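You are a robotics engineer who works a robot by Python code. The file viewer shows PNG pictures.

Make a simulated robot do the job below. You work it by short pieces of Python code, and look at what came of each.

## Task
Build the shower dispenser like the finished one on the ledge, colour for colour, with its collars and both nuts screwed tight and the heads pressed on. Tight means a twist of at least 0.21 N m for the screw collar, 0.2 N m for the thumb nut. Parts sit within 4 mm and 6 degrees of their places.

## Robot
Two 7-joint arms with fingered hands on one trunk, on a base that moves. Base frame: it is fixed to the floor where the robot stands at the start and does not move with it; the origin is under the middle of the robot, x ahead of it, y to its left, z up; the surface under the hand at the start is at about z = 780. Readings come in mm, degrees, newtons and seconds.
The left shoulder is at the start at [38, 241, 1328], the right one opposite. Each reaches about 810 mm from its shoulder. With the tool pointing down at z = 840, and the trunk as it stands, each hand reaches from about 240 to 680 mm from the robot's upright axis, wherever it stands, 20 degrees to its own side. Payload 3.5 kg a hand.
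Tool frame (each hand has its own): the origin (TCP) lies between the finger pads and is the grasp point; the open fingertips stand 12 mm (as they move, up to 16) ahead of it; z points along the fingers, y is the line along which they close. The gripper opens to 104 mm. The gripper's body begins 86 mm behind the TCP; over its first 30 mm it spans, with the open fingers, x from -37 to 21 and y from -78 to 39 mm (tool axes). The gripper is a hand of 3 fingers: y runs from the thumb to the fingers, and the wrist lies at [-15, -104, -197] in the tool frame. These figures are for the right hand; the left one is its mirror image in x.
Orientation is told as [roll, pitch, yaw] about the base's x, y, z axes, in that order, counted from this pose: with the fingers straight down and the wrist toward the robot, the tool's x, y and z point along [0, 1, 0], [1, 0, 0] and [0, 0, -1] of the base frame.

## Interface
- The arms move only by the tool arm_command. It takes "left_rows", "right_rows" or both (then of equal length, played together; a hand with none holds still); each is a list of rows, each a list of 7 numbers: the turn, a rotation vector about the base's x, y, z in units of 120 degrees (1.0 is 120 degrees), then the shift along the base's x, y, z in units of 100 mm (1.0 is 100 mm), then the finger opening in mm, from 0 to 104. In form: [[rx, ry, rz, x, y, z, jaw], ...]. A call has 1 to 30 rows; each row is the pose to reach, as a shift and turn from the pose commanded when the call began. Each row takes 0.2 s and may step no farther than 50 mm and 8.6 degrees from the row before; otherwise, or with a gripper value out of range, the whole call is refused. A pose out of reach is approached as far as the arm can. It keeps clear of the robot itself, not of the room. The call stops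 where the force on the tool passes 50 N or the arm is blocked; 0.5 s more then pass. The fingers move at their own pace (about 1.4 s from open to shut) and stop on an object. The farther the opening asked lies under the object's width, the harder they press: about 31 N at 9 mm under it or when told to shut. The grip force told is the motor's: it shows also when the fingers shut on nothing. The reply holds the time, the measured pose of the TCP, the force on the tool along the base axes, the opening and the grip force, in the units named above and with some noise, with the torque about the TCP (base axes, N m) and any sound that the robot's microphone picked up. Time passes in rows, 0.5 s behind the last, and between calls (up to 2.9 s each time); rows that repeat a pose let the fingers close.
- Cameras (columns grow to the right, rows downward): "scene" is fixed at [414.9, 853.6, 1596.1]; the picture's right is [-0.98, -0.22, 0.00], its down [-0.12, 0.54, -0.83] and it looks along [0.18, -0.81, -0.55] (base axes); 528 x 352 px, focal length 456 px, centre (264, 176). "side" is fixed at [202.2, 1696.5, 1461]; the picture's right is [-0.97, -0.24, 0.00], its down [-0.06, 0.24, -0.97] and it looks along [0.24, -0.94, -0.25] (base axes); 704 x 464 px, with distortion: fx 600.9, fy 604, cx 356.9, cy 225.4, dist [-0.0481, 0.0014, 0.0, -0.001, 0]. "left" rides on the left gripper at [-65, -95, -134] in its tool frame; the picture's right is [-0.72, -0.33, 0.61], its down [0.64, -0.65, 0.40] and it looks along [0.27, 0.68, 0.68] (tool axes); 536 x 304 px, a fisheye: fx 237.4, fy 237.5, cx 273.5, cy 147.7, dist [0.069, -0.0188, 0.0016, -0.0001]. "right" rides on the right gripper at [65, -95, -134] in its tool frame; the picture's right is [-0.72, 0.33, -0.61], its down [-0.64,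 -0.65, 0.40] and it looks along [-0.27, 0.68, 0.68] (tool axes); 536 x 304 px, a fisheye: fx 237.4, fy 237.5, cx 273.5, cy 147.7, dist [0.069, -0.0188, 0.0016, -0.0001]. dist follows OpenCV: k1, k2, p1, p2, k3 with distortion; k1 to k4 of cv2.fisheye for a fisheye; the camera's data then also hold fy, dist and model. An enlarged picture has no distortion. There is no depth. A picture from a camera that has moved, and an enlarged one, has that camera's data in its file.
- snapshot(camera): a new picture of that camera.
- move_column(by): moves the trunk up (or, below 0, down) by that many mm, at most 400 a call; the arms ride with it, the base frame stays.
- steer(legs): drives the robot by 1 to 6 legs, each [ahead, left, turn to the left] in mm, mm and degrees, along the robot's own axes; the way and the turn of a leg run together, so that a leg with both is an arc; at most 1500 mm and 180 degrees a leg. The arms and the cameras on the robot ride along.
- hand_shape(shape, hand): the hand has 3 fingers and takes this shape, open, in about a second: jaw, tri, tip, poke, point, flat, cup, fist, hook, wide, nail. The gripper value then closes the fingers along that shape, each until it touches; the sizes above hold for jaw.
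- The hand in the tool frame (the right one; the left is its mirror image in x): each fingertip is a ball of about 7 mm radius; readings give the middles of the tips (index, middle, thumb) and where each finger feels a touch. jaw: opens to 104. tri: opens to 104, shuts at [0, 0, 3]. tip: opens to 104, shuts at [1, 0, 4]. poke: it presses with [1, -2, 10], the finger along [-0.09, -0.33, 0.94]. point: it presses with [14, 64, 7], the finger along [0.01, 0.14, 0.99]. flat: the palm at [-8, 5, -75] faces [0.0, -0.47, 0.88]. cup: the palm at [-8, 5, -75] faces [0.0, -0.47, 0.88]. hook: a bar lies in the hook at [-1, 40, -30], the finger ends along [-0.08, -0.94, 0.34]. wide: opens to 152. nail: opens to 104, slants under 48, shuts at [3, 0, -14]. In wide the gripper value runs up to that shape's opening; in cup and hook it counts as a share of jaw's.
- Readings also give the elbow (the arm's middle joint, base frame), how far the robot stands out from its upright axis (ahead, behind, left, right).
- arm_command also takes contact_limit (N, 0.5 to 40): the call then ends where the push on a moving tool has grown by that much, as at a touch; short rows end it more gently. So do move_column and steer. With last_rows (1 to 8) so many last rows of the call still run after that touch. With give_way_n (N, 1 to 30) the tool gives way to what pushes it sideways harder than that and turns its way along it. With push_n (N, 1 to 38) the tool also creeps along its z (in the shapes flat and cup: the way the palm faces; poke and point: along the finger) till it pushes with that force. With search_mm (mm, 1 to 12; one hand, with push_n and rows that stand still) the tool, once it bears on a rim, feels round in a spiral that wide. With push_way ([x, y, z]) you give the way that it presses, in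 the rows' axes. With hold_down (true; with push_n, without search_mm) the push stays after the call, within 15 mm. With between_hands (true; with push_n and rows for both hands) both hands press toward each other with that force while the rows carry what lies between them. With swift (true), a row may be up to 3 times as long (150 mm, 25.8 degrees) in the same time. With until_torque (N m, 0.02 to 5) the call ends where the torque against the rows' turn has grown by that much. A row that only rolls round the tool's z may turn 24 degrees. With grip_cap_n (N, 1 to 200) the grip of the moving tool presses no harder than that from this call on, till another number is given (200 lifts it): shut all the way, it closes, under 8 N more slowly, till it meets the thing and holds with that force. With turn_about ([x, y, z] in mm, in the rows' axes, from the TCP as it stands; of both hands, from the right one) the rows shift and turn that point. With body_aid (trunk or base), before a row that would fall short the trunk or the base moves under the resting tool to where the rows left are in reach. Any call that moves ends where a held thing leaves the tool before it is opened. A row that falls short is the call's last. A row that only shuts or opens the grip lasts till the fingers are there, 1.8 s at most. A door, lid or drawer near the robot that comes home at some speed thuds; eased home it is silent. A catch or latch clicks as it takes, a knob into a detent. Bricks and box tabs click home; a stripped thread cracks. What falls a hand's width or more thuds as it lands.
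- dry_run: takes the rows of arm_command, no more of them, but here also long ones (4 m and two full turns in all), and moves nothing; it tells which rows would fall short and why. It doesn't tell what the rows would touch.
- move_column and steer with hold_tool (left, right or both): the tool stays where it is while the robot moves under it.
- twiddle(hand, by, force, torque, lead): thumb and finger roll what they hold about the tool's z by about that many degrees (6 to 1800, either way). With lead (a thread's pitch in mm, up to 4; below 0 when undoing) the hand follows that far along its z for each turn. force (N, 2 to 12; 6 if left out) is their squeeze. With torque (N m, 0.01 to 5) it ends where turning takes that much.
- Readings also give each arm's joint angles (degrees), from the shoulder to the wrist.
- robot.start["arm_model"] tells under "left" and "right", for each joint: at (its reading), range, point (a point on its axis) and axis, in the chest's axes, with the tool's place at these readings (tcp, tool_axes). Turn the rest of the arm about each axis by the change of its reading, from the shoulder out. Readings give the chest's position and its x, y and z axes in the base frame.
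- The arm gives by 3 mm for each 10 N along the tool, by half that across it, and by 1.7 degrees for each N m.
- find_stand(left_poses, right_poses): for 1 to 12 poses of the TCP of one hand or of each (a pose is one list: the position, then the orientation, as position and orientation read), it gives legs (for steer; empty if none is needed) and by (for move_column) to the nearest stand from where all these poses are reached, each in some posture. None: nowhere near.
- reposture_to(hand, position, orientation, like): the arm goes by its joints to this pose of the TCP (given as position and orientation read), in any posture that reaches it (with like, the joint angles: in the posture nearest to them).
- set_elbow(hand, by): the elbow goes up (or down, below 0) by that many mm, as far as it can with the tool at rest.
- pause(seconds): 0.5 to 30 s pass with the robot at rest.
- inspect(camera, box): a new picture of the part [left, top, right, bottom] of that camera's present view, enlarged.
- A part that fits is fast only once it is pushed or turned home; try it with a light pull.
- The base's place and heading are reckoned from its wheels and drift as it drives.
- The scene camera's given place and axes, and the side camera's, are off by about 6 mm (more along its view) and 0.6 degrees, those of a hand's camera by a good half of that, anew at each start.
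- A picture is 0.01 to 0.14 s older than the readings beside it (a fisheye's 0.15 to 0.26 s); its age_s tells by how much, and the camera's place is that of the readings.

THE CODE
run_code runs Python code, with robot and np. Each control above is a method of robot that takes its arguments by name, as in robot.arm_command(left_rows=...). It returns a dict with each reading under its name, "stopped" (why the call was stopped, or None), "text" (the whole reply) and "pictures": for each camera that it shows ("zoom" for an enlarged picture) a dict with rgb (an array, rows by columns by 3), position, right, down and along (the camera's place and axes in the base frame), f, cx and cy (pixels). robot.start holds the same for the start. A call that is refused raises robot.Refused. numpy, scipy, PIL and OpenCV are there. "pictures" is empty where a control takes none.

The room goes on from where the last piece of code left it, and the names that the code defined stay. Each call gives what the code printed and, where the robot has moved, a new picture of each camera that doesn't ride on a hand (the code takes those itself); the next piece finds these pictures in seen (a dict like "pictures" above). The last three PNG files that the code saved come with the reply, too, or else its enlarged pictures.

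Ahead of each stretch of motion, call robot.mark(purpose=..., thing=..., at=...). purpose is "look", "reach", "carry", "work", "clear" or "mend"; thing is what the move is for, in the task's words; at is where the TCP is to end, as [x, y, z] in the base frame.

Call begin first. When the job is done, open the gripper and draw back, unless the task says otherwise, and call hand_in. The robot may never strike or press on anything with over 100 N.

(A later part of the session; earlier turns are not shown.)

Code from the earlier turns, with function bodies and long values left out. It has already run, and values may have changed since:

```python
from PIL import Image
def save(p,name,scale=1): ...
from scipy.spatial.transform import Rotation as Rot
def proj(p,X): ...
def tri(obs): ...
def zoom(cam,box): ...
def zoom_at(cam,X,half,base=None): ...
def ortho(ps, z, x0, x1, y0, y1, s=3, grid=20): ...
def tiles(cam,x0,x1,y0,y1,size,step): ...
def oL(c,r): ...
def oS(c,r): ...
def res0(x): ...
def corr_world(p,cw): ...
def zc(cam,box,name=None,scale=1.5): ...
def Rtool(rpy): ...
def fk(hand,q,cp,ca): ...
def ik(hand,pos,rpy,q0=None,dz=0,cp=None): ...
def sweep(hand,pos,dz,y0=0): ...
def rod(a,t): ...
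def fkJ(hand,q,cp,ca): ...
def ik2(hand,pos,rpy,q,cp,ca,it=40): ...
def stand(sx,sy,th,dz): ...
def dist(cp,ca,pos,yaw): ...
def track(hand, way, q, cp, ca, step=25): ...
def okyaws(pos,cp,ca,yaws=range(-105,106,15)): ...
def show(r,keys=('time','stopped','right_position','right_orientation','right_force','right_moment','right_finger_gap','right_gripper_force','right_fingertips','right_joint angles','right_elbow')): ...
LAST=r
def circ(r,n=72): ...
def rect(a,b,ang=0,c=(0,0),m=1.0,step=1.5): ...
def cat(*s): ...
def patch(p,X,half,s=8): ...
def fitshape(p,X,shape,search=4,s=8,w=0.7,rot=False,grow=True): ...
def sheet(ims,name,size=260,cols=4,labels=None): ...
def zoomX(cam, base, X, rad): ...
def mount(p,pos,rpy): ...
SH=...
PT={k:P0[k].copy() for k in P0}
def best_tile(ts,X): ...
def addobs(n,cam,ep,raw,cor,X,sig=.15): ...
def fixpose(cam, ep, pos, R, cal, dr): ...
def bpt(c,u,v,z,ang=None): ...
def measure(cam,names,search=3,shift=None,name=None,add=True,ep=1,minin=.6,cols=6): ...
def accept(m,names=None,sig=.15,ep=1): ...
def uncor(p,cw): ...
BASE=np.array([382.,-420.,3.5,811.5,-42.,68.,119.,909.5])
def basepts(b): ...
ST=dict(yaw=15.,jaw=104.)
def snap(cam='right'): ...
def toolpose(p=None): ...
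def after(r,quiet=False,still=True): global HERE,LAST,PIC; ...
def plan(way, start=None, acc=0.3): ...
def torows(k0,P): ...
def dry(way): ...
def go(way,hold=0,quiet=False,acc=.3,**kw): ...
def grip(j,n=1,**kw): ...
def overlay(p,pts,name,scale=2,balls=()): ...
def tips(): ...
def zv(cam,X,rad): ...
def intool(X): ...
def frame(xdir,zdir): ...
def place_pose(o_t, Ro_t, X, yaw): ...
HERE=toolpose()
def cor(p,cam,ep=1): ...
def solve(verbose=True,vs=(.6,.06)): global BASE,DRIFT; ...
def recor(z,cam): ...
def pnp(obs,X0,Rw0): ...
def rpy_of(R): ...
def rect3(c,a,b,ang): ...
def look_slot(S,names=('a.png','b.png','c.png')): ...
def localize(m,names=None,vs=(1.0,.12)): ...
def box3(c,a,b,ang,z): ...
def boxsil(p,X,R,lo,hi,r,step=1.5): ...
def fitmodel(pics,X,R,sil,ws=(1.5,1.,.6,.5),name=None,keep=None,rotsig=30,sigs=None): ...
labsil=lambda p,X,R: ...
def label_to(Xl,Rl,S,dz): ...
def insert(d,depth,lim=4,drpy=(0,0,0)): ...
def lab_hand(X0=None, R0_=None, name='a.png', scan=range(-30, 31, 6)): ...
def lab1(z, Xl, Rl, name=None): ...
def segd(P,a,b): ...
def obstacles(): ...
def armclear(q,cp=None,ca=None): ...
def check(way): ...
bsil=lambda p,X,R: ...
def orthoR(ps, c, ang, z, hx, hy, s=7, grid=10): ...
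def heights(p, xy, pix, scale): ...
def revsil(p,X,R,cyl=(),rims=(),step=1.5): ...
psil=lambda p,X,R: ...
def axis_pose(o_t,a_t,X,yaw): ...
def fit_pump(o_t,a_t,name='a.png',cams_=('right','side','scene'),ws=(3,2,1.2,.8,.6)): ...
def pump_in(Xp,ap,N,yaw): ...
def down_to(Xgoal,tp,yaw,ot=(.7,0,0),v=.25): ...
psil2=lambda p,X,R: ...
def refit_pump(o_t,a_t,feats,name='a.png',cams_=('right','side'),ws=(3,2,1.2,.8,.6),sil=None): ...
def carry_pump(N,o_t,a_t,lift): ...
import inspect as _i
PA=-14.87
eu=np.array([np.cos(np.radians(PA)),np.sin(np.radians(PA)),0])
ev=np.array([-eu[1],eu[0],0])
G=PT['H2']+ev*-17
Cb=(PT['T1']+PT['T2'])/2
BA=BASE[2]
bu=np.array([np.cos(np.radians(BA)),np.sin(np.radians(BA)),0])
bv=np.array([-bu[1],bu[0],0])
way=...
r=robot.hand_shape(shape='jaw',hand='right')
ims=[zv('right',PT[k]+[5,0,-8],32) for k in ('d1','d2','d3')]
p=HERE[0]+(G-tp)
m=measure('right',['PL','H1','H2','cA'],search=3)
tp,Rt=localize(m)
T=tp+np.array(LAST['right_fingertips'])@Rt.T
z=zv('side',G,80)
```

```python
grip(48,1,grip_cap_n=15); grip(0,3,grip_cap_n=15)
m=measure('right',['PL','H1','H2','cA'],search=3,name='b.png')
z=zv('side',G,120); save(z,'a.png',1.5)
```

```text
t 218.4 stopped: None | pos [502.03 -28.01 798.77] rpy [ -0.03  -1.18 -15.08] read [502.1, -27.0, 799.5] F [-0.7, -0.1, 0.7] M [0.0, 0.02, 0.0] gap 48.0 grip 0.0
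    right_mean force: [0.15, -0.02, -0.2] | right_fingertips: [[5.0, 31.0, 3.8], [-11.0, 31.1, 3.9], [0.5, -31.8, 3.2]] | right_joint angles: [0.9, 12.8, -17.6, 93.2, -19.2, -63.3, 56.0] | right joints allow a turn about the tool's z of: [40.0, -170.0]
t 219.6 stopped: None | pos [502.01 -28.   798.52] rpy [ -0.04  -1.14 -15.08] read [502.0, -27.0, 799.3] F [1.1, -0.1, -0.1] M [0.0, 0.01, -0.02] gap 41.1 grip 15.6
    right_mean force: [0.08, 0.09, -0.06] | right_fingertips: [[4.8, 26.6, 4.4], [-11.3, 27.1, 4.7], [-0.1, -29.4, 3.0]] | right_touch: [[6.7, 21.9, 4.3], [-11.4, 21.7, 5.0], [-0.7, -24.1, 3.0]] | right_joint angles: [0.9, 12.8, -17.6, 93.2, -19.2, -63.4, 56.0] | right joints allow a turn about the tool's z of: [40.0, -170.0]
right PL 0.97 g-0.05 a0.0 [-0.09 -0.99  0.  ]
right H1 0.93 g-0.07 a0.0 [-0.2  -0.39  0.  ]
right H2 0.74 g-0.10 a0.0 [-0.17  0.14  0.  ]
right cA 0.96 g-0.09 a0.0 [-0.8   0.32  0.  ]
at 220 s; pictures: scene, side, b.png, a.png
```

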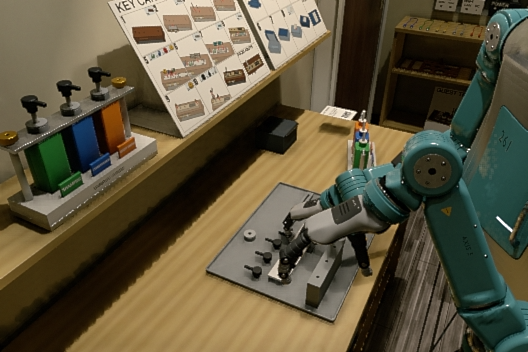

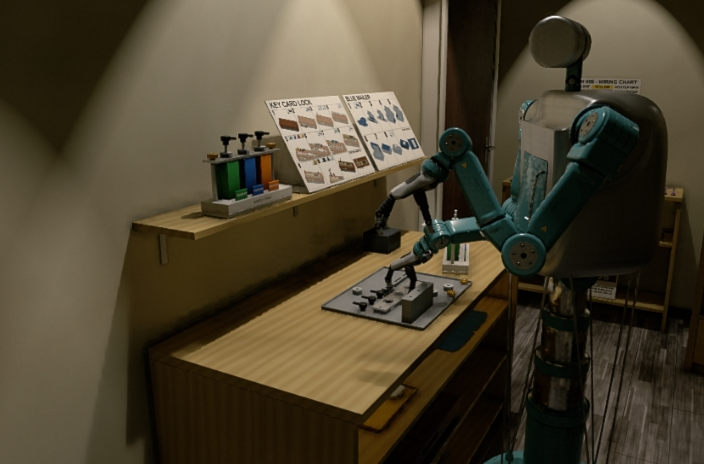

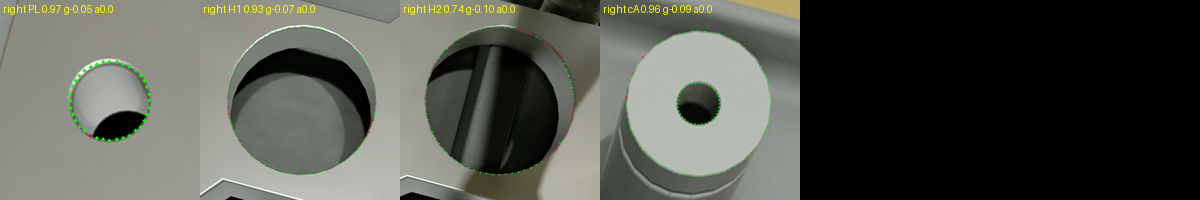

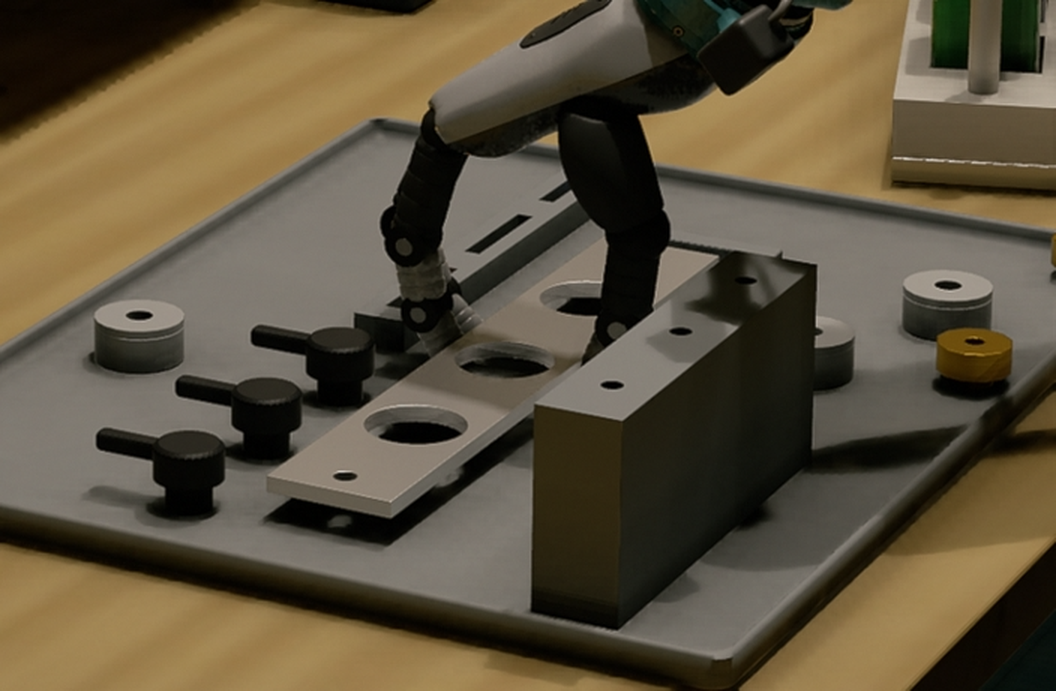

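```python
def plsil(p,X,R):
    c=(np.asarray(p['position'])-X)@R; out=[]
    def add(q,t,e):
        n=np.cross(t,q-c); n/=np.linalg.norm(n); out.append(np.r_[q,n if n@e>0 else -n])
    for s in (1,-1):
        for v in np.arange(-128,129,4.):
            add(np.array([23.*s,v,0]),[0,1,0],np.array([s,0,0.]))
            if c[0]*s>40: add(np.array([23.*s,v,-6]),[0,1,0],np.array([0,0,-1.]))
        for u in np.arange(-21,22,2.):
            add(np.array([u,131.*s,0]),[1,0,0],np.array([0,s,0.]))
    for v,r in ((119,4.1),(68,17.4),(0,17.4),(-68,17.4),(-119,4.1)):
        for a in np.arange(0,2*np.pi,.2 if r>10 else .3):
            e=np.array([np.cos(a),np.sin(a),0]); add(r*e+[0,v,0],np.array([-e[1],e[0],0]),e)
    return np.array(out)
def fitplate(X,R,cams_=('right','side'),ws=(3,2,1.2,.8,.6),name='a.png',vs=(110,55,0,-110)):
    pics=[zv('right',X+R[:,1]*v,42) for v in vs]; pics=[p for p in pics if p is not None]
    sg=[1]*len(pics)
    for c in cams_[1:]: pics.append(zv(c,X,75 if c=='side' else 140)); sg.append(2)
    X,R=fitmodel(pics,X,R,plsil,ws=ws,name=name,sigs=sg); return X,R
robot.mark(purpose='carry',thing='top plate',at=[378.9,-439.7,918.3])
Rp=np.c_[eu,ev,[0,0,1]]; o_t=(PT['H2']-tp)@Rt; Ro=Rt.T@Rp
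go([dict(d=[0,0,28],v=.2)],hold=2)
m=measure('right',['cA','d1','d2'],search=3); tp,Rt=localize(m,['cA'])
Xq,Rq=fitplate(tp+Rt@o_t,Rt@Ro,vs=(110,55,0))
print(Xq,Rot.from_matrix(Rq).as_euler('xyz',degrees=True),'in tool',(Xq-tp)@Rt,'was',o_t, 'turn in tool',Rot.from_matrix(Rt.T@Rq@Ro.T).as_rotvec(degrees=True))
```

```text
t 220.9 stopped: None | pos [502.24 -27.48 827.06] rpy [ -0.1   -1.18 -15.1 ] read [502.7, -26.7, 827.3] F [-0.3, 0.8, -1.4] M [-0.03, -0.01, 0.02] gap 40.8 grip 15.3
    right_mean force: [0.3, -0.14, -1.37] | right_fingertips: [[4.8, 26.6, 4.4], [-11.3, 27.1, 4.7], [-0.1, -29.4, 3.0]] | right_touch: [[5.2, 22.2, 4.6], [-10.3, 21.6, 4.7], [-0.3, -24.0, 2.8]] | right_joint angles: [0.7, 13.3, -16.9, 99.1, -17.7, -68.5, 53.4] | right joints allow a turn about the tool's z of: [40.0, -230.0]
right cA 0.98 g-0.05 a0.0 [-0.7   0.18  0.  ]
right d1 0.58 g-0.37 a0.0 [-1.95 -0.4   0.  ]
right d2 0.61 g-0.20 a0.0 [-2.36 -0.08  0.  ]
true TCP minus told [ 0.24 -0.    0.28] turn [-0.   -0.02  0.  ] res 0.00636626807623486
inliers [(51, 59), (66, 79), (56, 77), (81, 83)]
[507.93 -11.1  823.29] [  0.24  -0.22 -13.16] in tool [17.24  0.91  4.04] was [17.62 -0.01  0.79] turn in tool [-0.18  0.32 -1.71]
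at 221 s; pictures: scene, side
```

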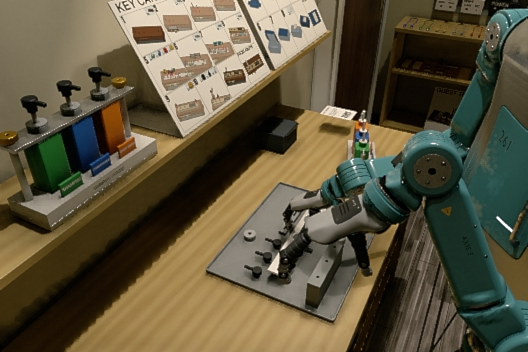

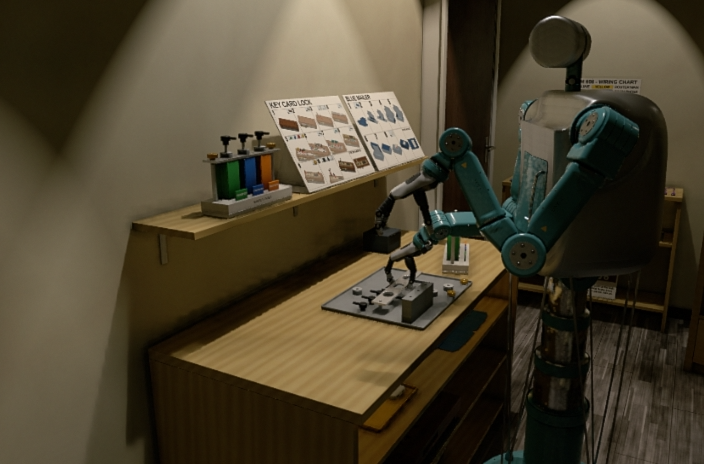

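```python
def showfit(src='a.png',dst='c.png'):
    a=np.array(Image.open(src)); n=a.shape[1]//540; t=[a[:,i*540:(i+1)*540] for i in range(n)]
    if n%2: t.append(np.zeros_like(t[0]))
    Image.fromarray(np.vstack([np.hstack(t[i:i+2]) for i in range(0,len(t),2)])).save(dst)
Xq,Rq=fitplate(Xq,Rq,vs=(110,55,0)); showfit()
print(Xq,Rot.from_matrix(Rq).as_euler('xyz',degrees=True),'in tool',(Xq-tp)@Rt)
save(zv('side',Xq,90),'b.png',1.5)
```

```text
inliers [(87, 114), (106, 106), (80, 85), (285, 285)]
[507.03 -10.58 824.93] [ -4.35   0.3  -15.65] in tool [17.51 -0.06  2.38]
at 221 s; pictures: c.png, b.png
```

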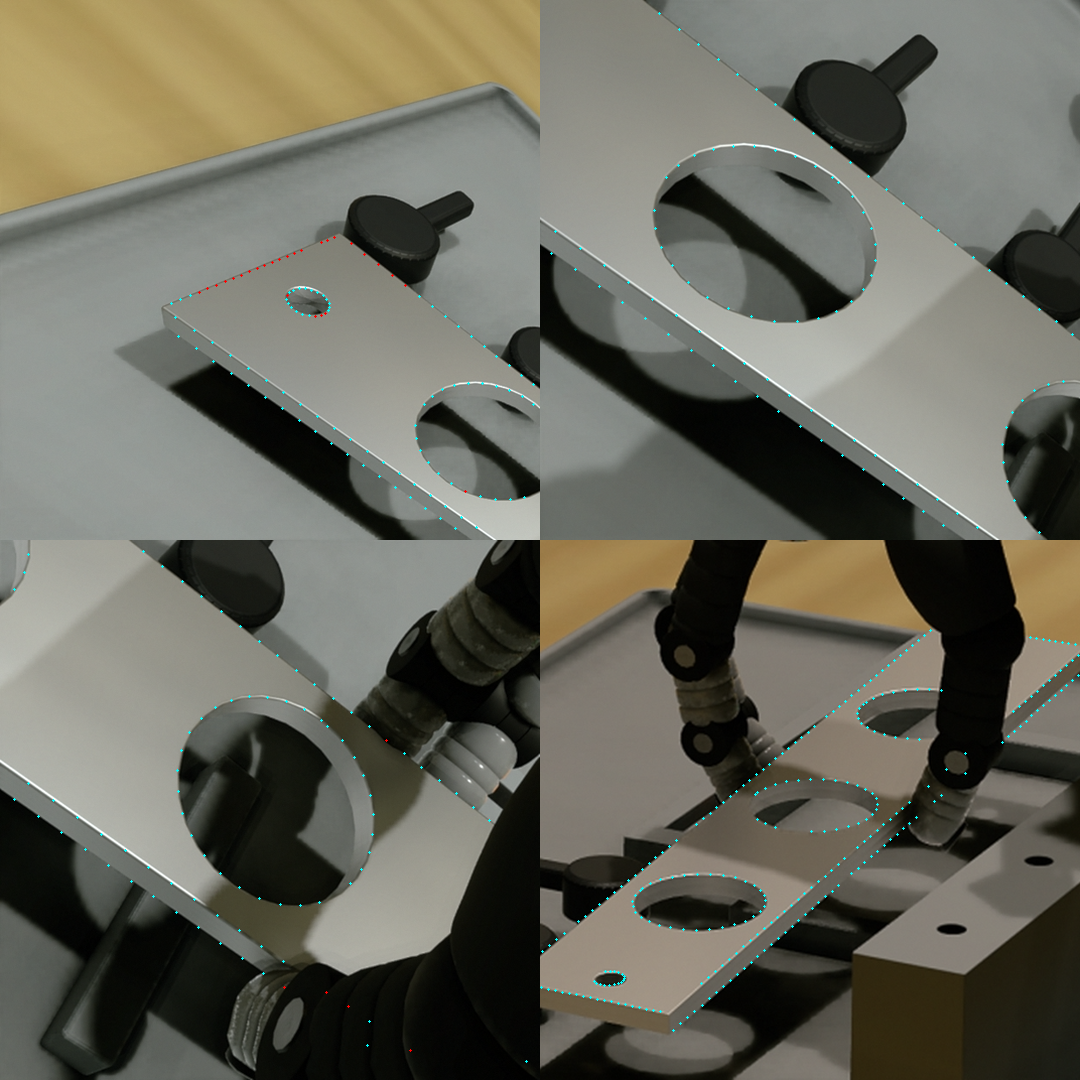

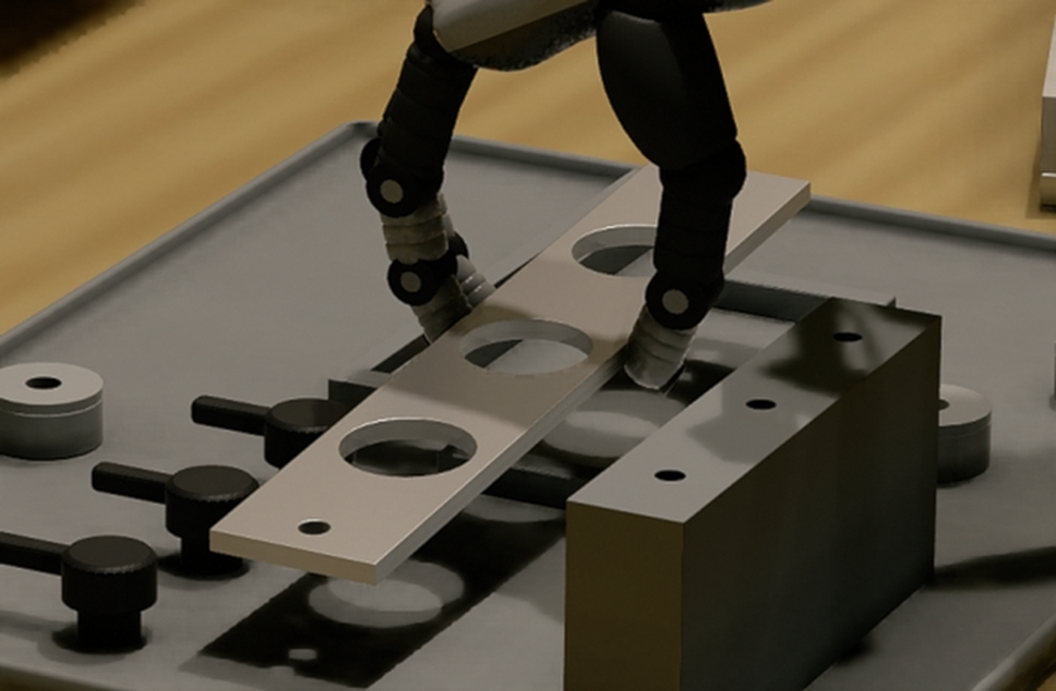

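```python
o_t=(Xq-tp)@Rt; Ro=Rt.T@Rq
def plate_pose(X,ang,tilt=(0,0)):
    Rw=Rot.from_euler('xyz',[tilt[0],tilt[1],ang],degrees=True).as_matrix(); R=Rw@Ro.T
    return np.array(X)-R@o_t,rpy_of(R)
p,rpy=plate_pose([500,-25,900],-13); print(p,rpy)
go([dict(p=p,rpy=rpy,v=.5)],hold=2,acc=.2)
Xq,Rq=fitplate(HERE[0]+HERE[2]@o_t,HERE[2]@Ro,vs=(110,55,0),ws=(4,3,2,2,1.2,.8,.6)); showfit()
print(Xq,Rot.from_matrix(Rq).as_euler('xyz',degrees=True),'in tool',intool(Xq),'was',o_t,'turn in tool',Rot.from_matrix(HERE[2].T@Rq@Ro.T).as_rotvec(degrees=True))
```

```text
[496.19 -42.22 901.08] [  4.25  -1.53 -12.57]
t 222.7 stopped: None | pos [495.34 -42.54 903.11] rpy [  3.95  -1.47 -12.7 ] read [496.1, -42.2, 901.9] F [0.4, 0.0, -1.5] M [0.0, 0.0, 0.01] gap 40.7 grip 15.6
    right_mean force: [0.3, 0.01, -1.6] | right_fingertips: [[4.8, 26.6, 4.4], [-11.3, 27.1, 4.7], [-0.1, -29.4, 3.0]] | right_touch: [[5.0, 22.1, 3.7], [-11.0, 21.6, 4.1], [1.2, -23.6, 2.9]] | right_joint angles: [-2.1, 19.0, -12.4, 116.3, -7.4, -77.1, 47.9] | right joints allow a turn about the tool's z of: [60.0, -240.0]
inliers [(111, 119), (99, 99), (71, 79), (310, 310)]
[499.59 -25.39 900.85] [ -0.99  -0.02 -12.91] in tool [17.47  0.32  3.48] was [17.51 -0.06  2.38] turn in tool [-0.07 -0.69 -0.25]
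at 223 s; pictures: scene, side, c.png
```

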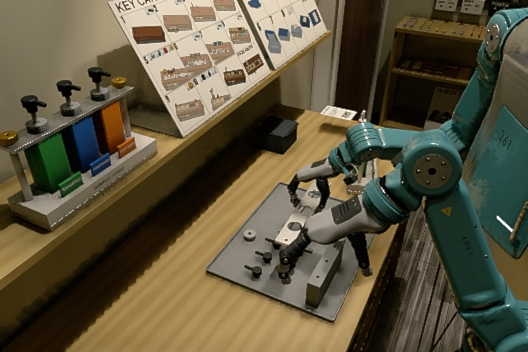

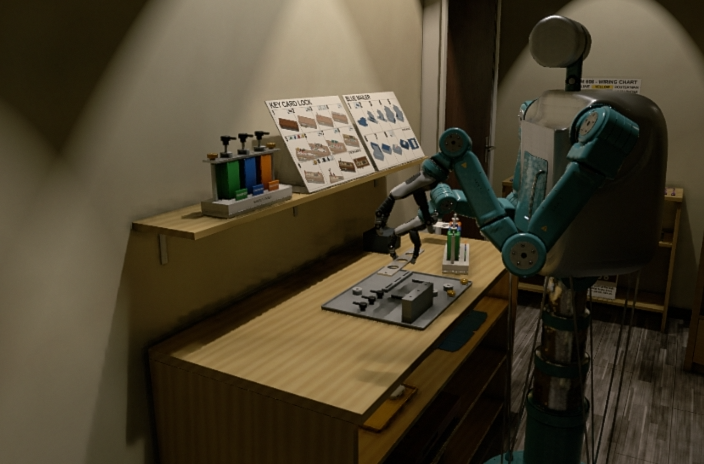

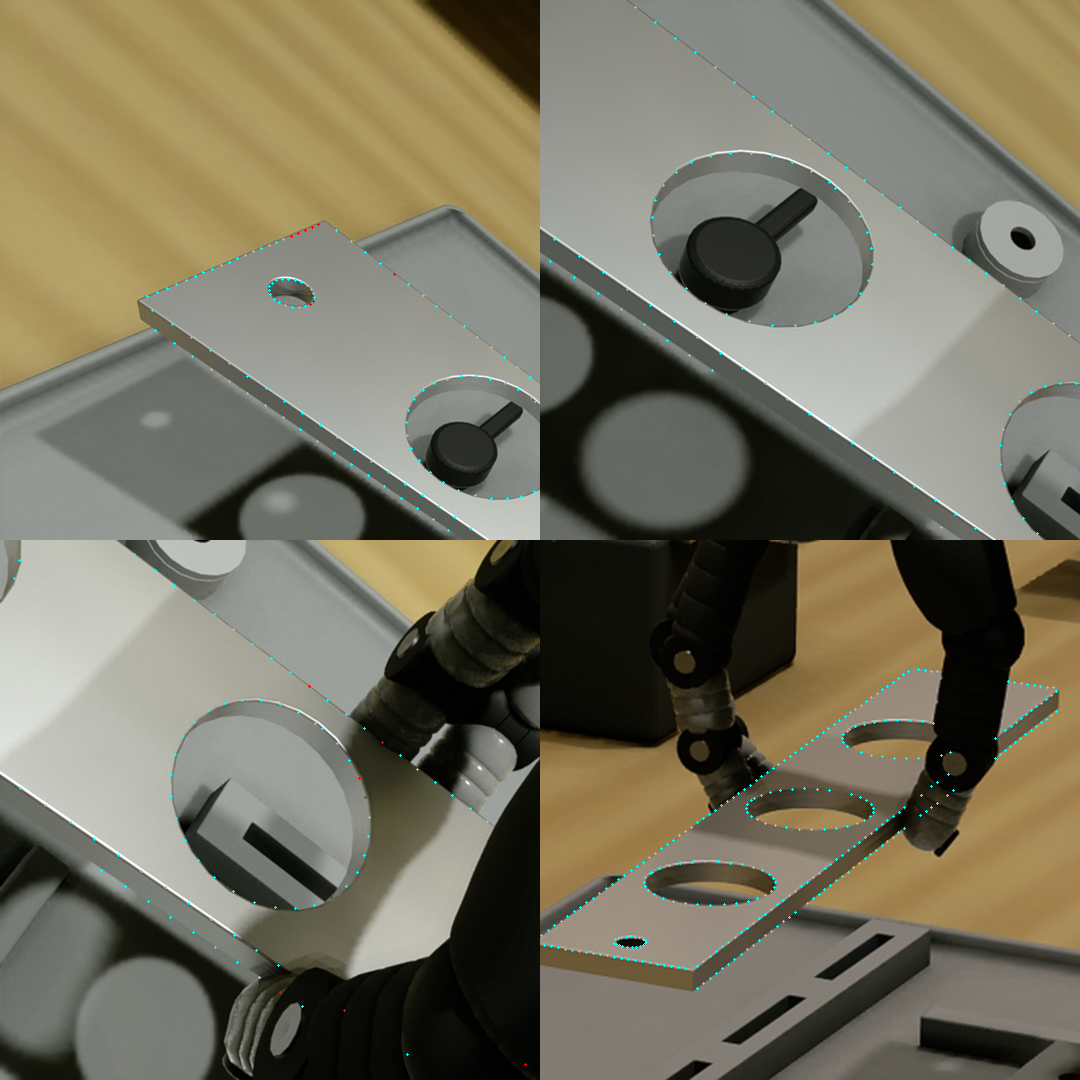

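```python
o_t=intool(Xq); Ro=HERE[2].T@Rq
p1,rpy1=plate_pose([Cb[0],Cb[1],984],BA,(0.7,0)); p2,rpy2=plate_pose([Cb[0],Cb[1],942],BA,(0.7,0))
way=[dict(p=[480,-130,992],rpy=[rpy1[0],rpy1[1],-8],v=.6,r=50),dict(p=[425,-330,992],rpy=rpy1,v=.7,r=60),dict(p=p1+[0,0,6],v=.6,r=10),dict(p=p2,v=.25)]
if check(way): go(way,hold=2,acc=.2)
m=measure('right',['T1','N1','N2','N3','T2','K1','S1','S2'],search=3,name='b.png')
save(PIC,'a.png',2)
```

```text
21 rows; arm clearance 154, lowest elbow 1047; every row is in reach
t 227.6 stopped: None | pos [ 378.2  -441.17  942.82] rpy [ 5.64 -1.63  3.48] read [377.5, -440.4, 942.4] F [0.6, -0.2, -1.4] M [-0.04, -0.02, 0.0] gap 40.6 grip 15.2
    right_mean force: [-0.27, -0.11, -1.71] | right_fingertips: [[5.9, 27.2, 3.7], [-11.3, 27.1, 4.7], [-0.1, -29.4, 3.0]] | right_touch: [[5.8, 21.5, 4.3], [-10.5, 21.4, 4.2], [0.4, -23.9, 2.2]] | right_joint angles: [-43.5, 37.5, 55.6, 90.8, 82.9, -56.7, -35.6] | right joints allow a turn about the tool's z of: [120.0, -130.0]
right T1 0.47 g0.01 a-0.0 [-3.07 -3.12  0.  ]
right N1 0.42 g-0.20 a0.0 [ 2.12 -0.13  0.  ]
right N2 0.40 g-0.19 a0.0 [ 1.93 -1.43  0.  ]
right N3 0.47 g0.13 a-0.0 [-2.98 -3.21  0.  ]
right T2 0.50 g-0.25 a0.0 [-0.34 -2.77  0.  ]
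right K1 0.48 g0.13 a0.3 [0.91 0.13 0.  ]
right S1 0.80 g0.36 a0.8 [ 0.79 -0.01  0.  ]
right S2 0.96 g0.23 a-0.0 [ 0.83 -0.04  0.  ]
at 228 s; pictures: scene, side, b.png, a.png
```

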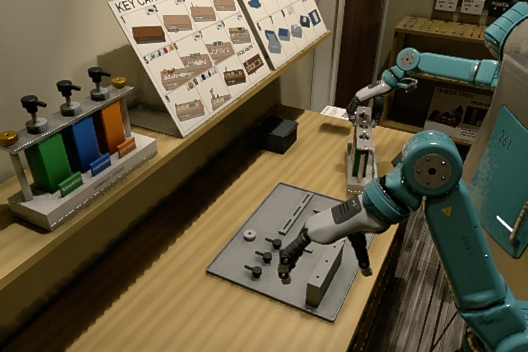

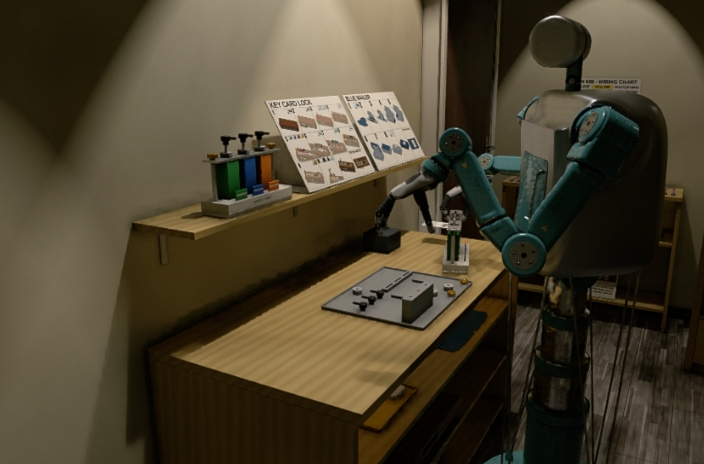

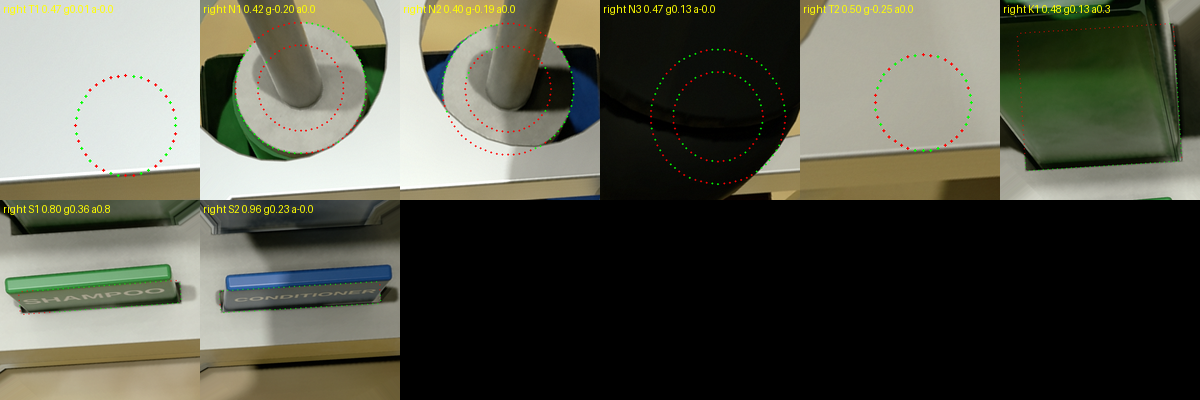

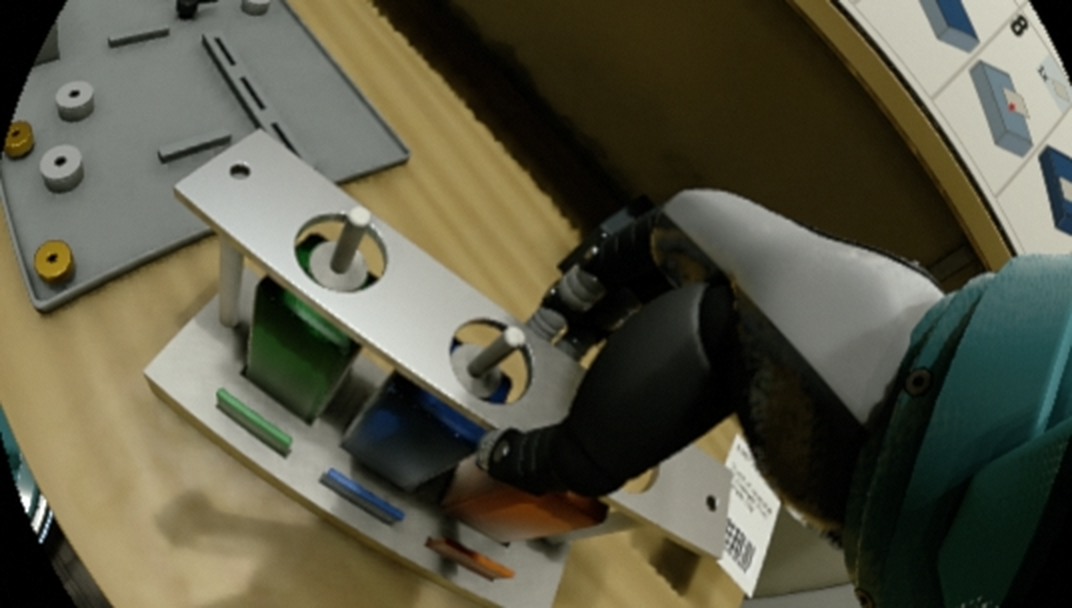

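```python
print(BASE); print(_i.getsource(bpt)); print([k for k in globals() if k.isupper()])
Xq,Rq=fitplate(HERE[0]+HERE[2]@o_t,HERE[2]@Ro,cams_=('right',),vs=(110,55,0,-110),ws=(4,3,2,2,1.2,.8,.6)); showfit()
print(Xq,Rot.from_matrix(Rq).as_euler('xyz',degrees=True),'in tool',intool(Xq),'was',o_t,'turn in tool',Rot.from_matrix(HERE[2].T@Rq@Ro.T).as_rotvec(degrees=True))
save(zv('side',PT['T1']+[0,0,10],45),'a.png',1.5)
save(zv('scene',PT['T1']+[0,-100,10],100),'b.png',1.5)
```

```text
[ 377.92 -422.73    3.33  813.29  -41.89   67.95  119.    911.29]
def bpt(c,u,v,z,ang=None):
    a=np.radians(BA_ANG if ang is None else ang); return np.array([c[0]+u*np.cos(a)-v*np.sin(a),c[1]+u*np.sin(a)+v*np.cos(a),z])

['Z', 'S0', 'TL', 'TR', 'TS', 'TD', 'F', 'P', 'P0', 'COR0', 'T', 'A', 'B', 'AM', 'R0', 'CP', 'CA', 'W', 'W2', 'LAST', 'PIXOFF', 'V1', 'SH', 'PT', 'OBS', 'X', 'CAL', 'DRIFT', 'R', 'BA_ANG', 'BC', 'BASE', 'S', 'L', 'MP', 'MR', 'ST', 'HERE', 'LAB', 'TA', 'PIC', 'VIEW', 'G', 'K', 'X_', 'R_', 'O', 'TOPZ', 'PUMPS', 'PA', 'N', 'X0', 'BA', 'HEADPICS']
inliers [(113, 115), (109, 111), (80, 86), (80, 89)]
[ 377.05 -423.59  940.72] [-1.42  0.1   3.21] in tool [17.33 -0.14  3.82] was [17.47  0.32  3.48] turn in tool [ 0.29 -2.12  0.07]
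at 228 s; pictures: c.png, a.png, b.png
```

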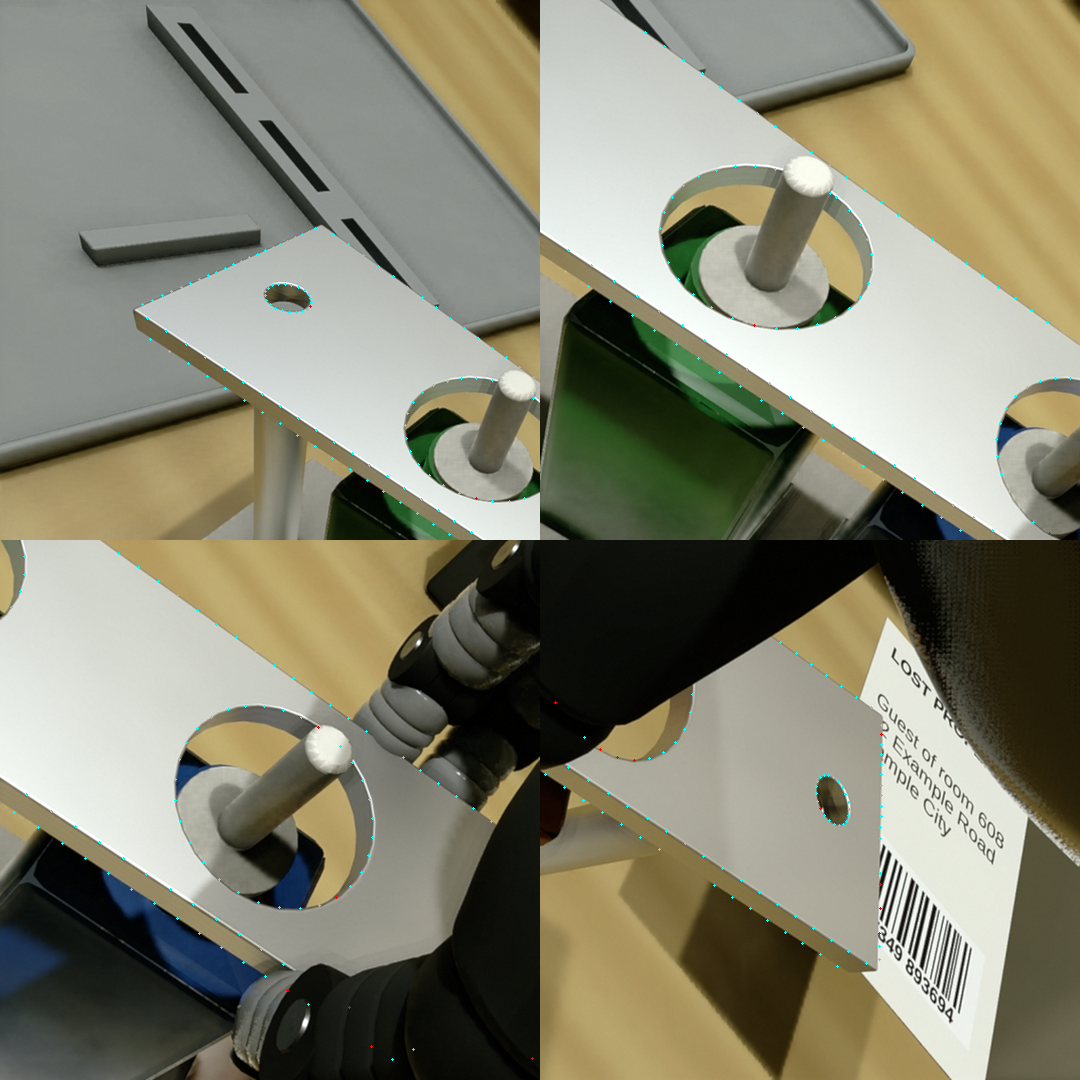

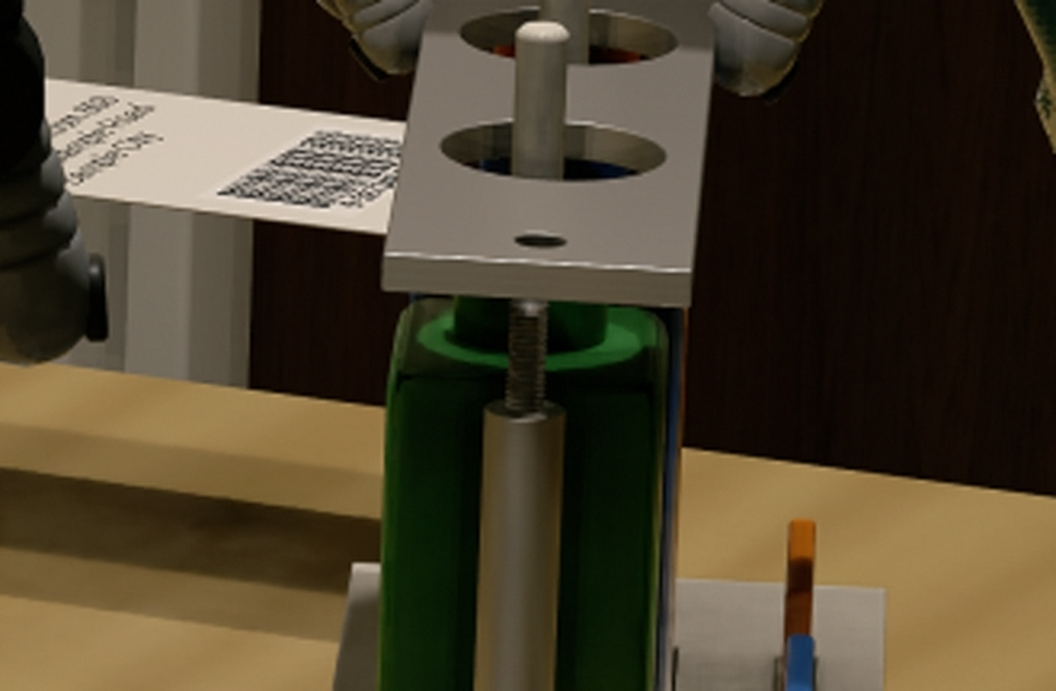

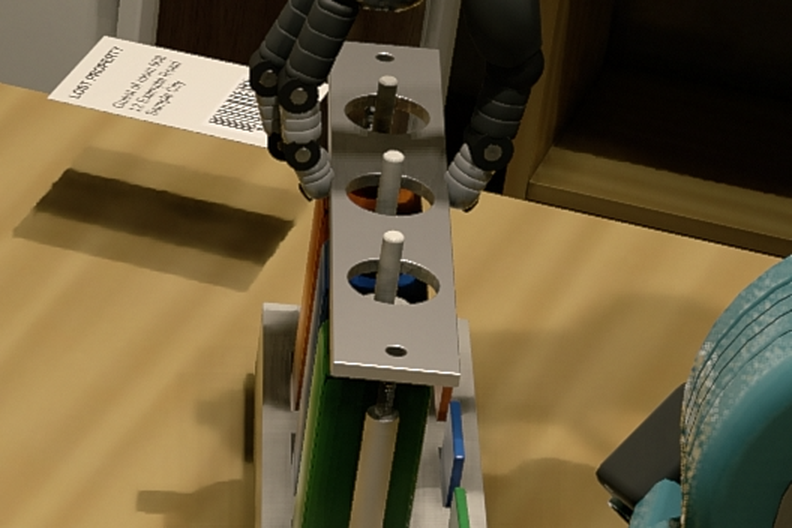

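```python
Rb=np.c_[bu,bv,[0,0,1]]; Xb=np.array([BASE[0],BASE[1],BASE[3]])
for k in ('K1','S1','T1'): print(k,(PT[k]-Xb)@Rb, np.abs(SH[k][0]@Rb[:2,:2]).max(0))
def basesil(p,X,R,front=None):
    c=(np.asarray(p['position'])-X)@R; out=[]
    def add(q,t,e):
        q=np.array(q,float); n=np.cross(t,q-c); n/=np.linalg.norm(n); out.append(np.r_[q,n if n@e>0 else -n])
    for v in (119,-119):
        S=revsil(p,X+R[:,1]*v,R,[(6,92,RP)],step=2.); S[:,1]+=v; out+=list(S)
    ku,kv=np.abs(SH['K1'][0]@Rb[:2,:2]).max(0); su,sv=np.abs(SH['S1'][0]@Rb[:2,:2]).max(0)
    if c[0]<-40 and abs(c[1])<400:
        for v0 in (68,0,-68):
            for v in np.arange(-kv+2,kv-1,2.): add([-ku,v0+v,0],[0,1,0],[-1,0,0])
            for v in np.arange(-sv+2,sv-1,2.): add([BASE[4]-su,v0+v,0],[0,1,0],[-1,0,0])
    return np.array(out)
RP=np.abs(SH['T1'][0]).max(); print(RP)
pics=[zv('right',Xb+Rb@np.array(q,float),55) for q in ([0,110,45],[-30,50,0],[-30,-30,0],[0,-119,45])]
Xb2,Rb2=fitmodel(pics,Xb,Rb,basesil,ws=(2,1.2,.8,.6),name='a.png',rotsig=.03); showfit()
print(Xb2-Xb,Rot.from_matrix(Rb2@Rb.T).as_rotvec(degrees=True))
for v in (119,-119): print('hole bottom in base frame',(Xq+Rq@[0,v,-6]-Xb2)@Rb2-[0,v,98])
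```

```text
K1 [ 0.   67.95  0.  ] [22. 25.]
S1 [-41.89  67.95   0.  ] [ 3.  23.5]
T1 [  0. 119.  98.] [5.99 5.99]
6.0
inliers [(87, 89), (85, 87), (84, 93), (50, 54)]
[0.94 0.06 0.09] [0.   0.   0.21]
hole bottom in base frame [-1.2  -0.99 20.39]
hole bottom in base frame [-2.56 -0.92 26.28]
at 228 s; pictures: c.png
```

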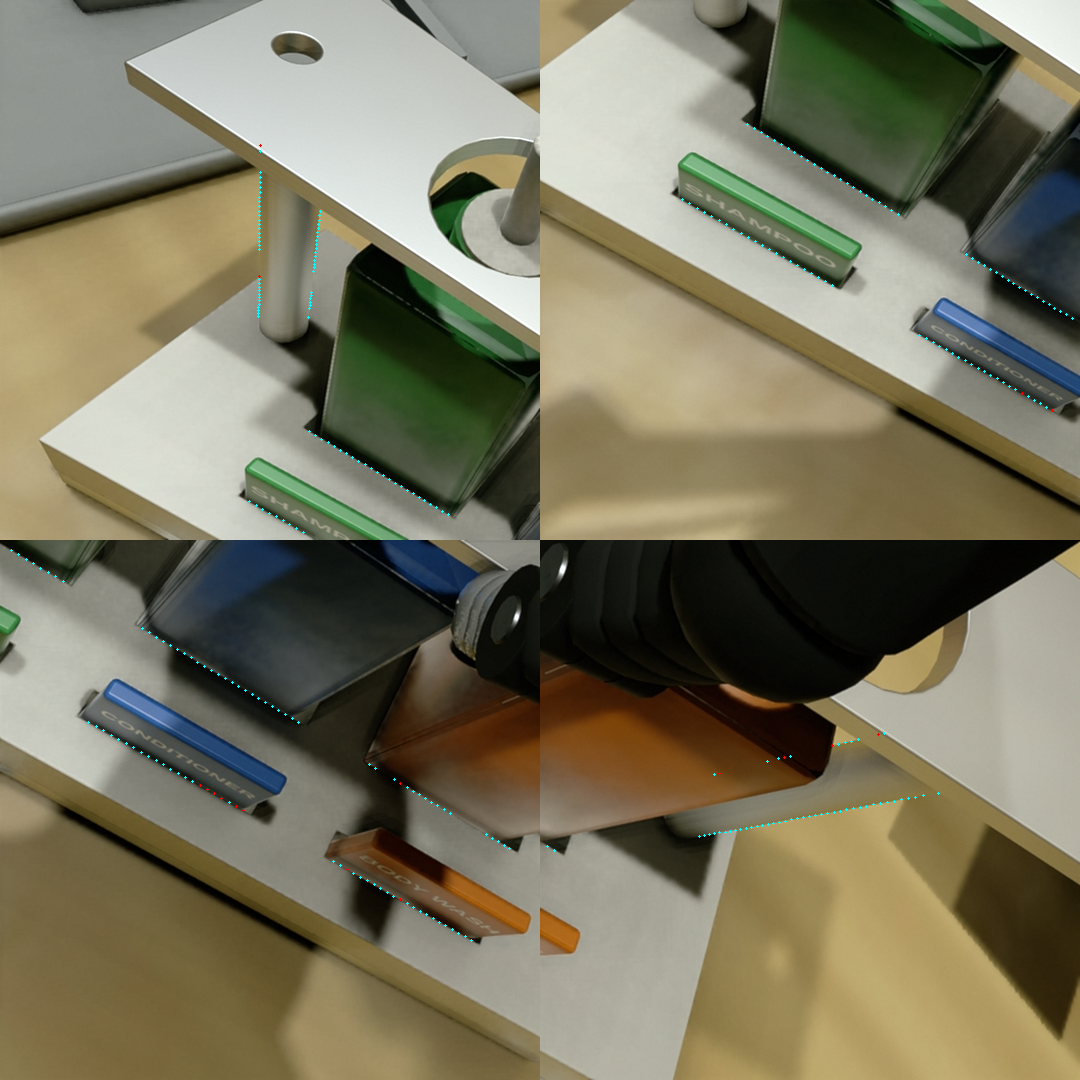

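```python
o_t=intool(Xq); Ro=HERE[2].T@Rq
ang=BA+0.17; C=Xb2.copy()
p1,rpy1=plate_pose([C[0],C[1],940.3],ang,(0.0,0)); p2,rpy2=plate_pose([C[0],C[1],929.5],ang,(0.3,0)); print(p1-HERE[0],rpy1,HERE[1])
go([dict(p=p1,rpy=rpy1,v=.06),dict(p=p1+[0,0,-.7],v=.02),dict(p=p2,rpy=rpy2,v=.07)],contact_limit=3,hold=1)
Xq,Rq=fitplate(HERE[0]+HERE[2]@o_t,HERE[2]@Ro,cams_=('right',),vs=(110,55,0,-110),ws=(4,3,2,2,1.2,.8,.6)); showfit()
pics=[zv('right',Xb+Rb@np.array(q,float),55) for q in ([0,110,45],[-30,50,0],[-30,-30,0],[0,-119,45])]
Xb2,Rb2=fitmodel(pics,Xb,Rb,basesil,ws=(2,1.2,.8,.6),rotsig=.03)
print(Xb2-Xb,Rot.from_matrix(Rb2@Rb.T).as_rotvec(degrees=True),Rot.from_matrix(Rq).as_euler('xyz',degrees=True))
for v in (119,-119): print('hole bottom in base frame',(Xq+Rq@[0,v,-6]-Xb2)@Rb2-[0,v,98])
save(zv('scene',PT['T1']+[0,-100,10],100),'b.png',1.5)
```

```text
[ 1.9   0.88 -0.85] [ 7.06 -1.74  3.73] [ 5.64 -1.63  3.48]
t 229.5 stopped: None | pos [ 381.54 -439.59  929.69] rpy [ 7.71 -1.52  3.9 ] read [379.8, -438.6, 930.0] F [0.1, -0.2, -1.4] M [-0.02, 0.0, -0.05] gap 40.2 grip 15.2
    right_fingertips: [[6.7, 26.5, 4.3], [-11.5, 26.4, 4.1], [0.4, -28.8, 2.4]] | right_touch: [[6.5, 23.7, 3.6], [-12.1, 23.3, 0.8], [-0.3, -23.1, 1.8]] | right_joint angles: [-41.2, 38.0, 53.8, 86.9, 85.0, -57.2, -38.5] | right joints allow a turn about the tool's z of: [130.0, -100.0]
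inliers [(106, 107), (112, 113), (79, 82), (85, 91)]
inliers [(70, 72), (84, 87), (80, 90), (39, 44)]
[ 1.77  0.18 -1.52] [0.   0.   0.12] [-4.08 -0.08  4.23]
hole bottom in base frame [-0.76  0.31  2.87]
hole bottom in base frame [ 2.44  0.93 19.8 ]
at 230 s; pictures: scene, side, c.png, b.png
```

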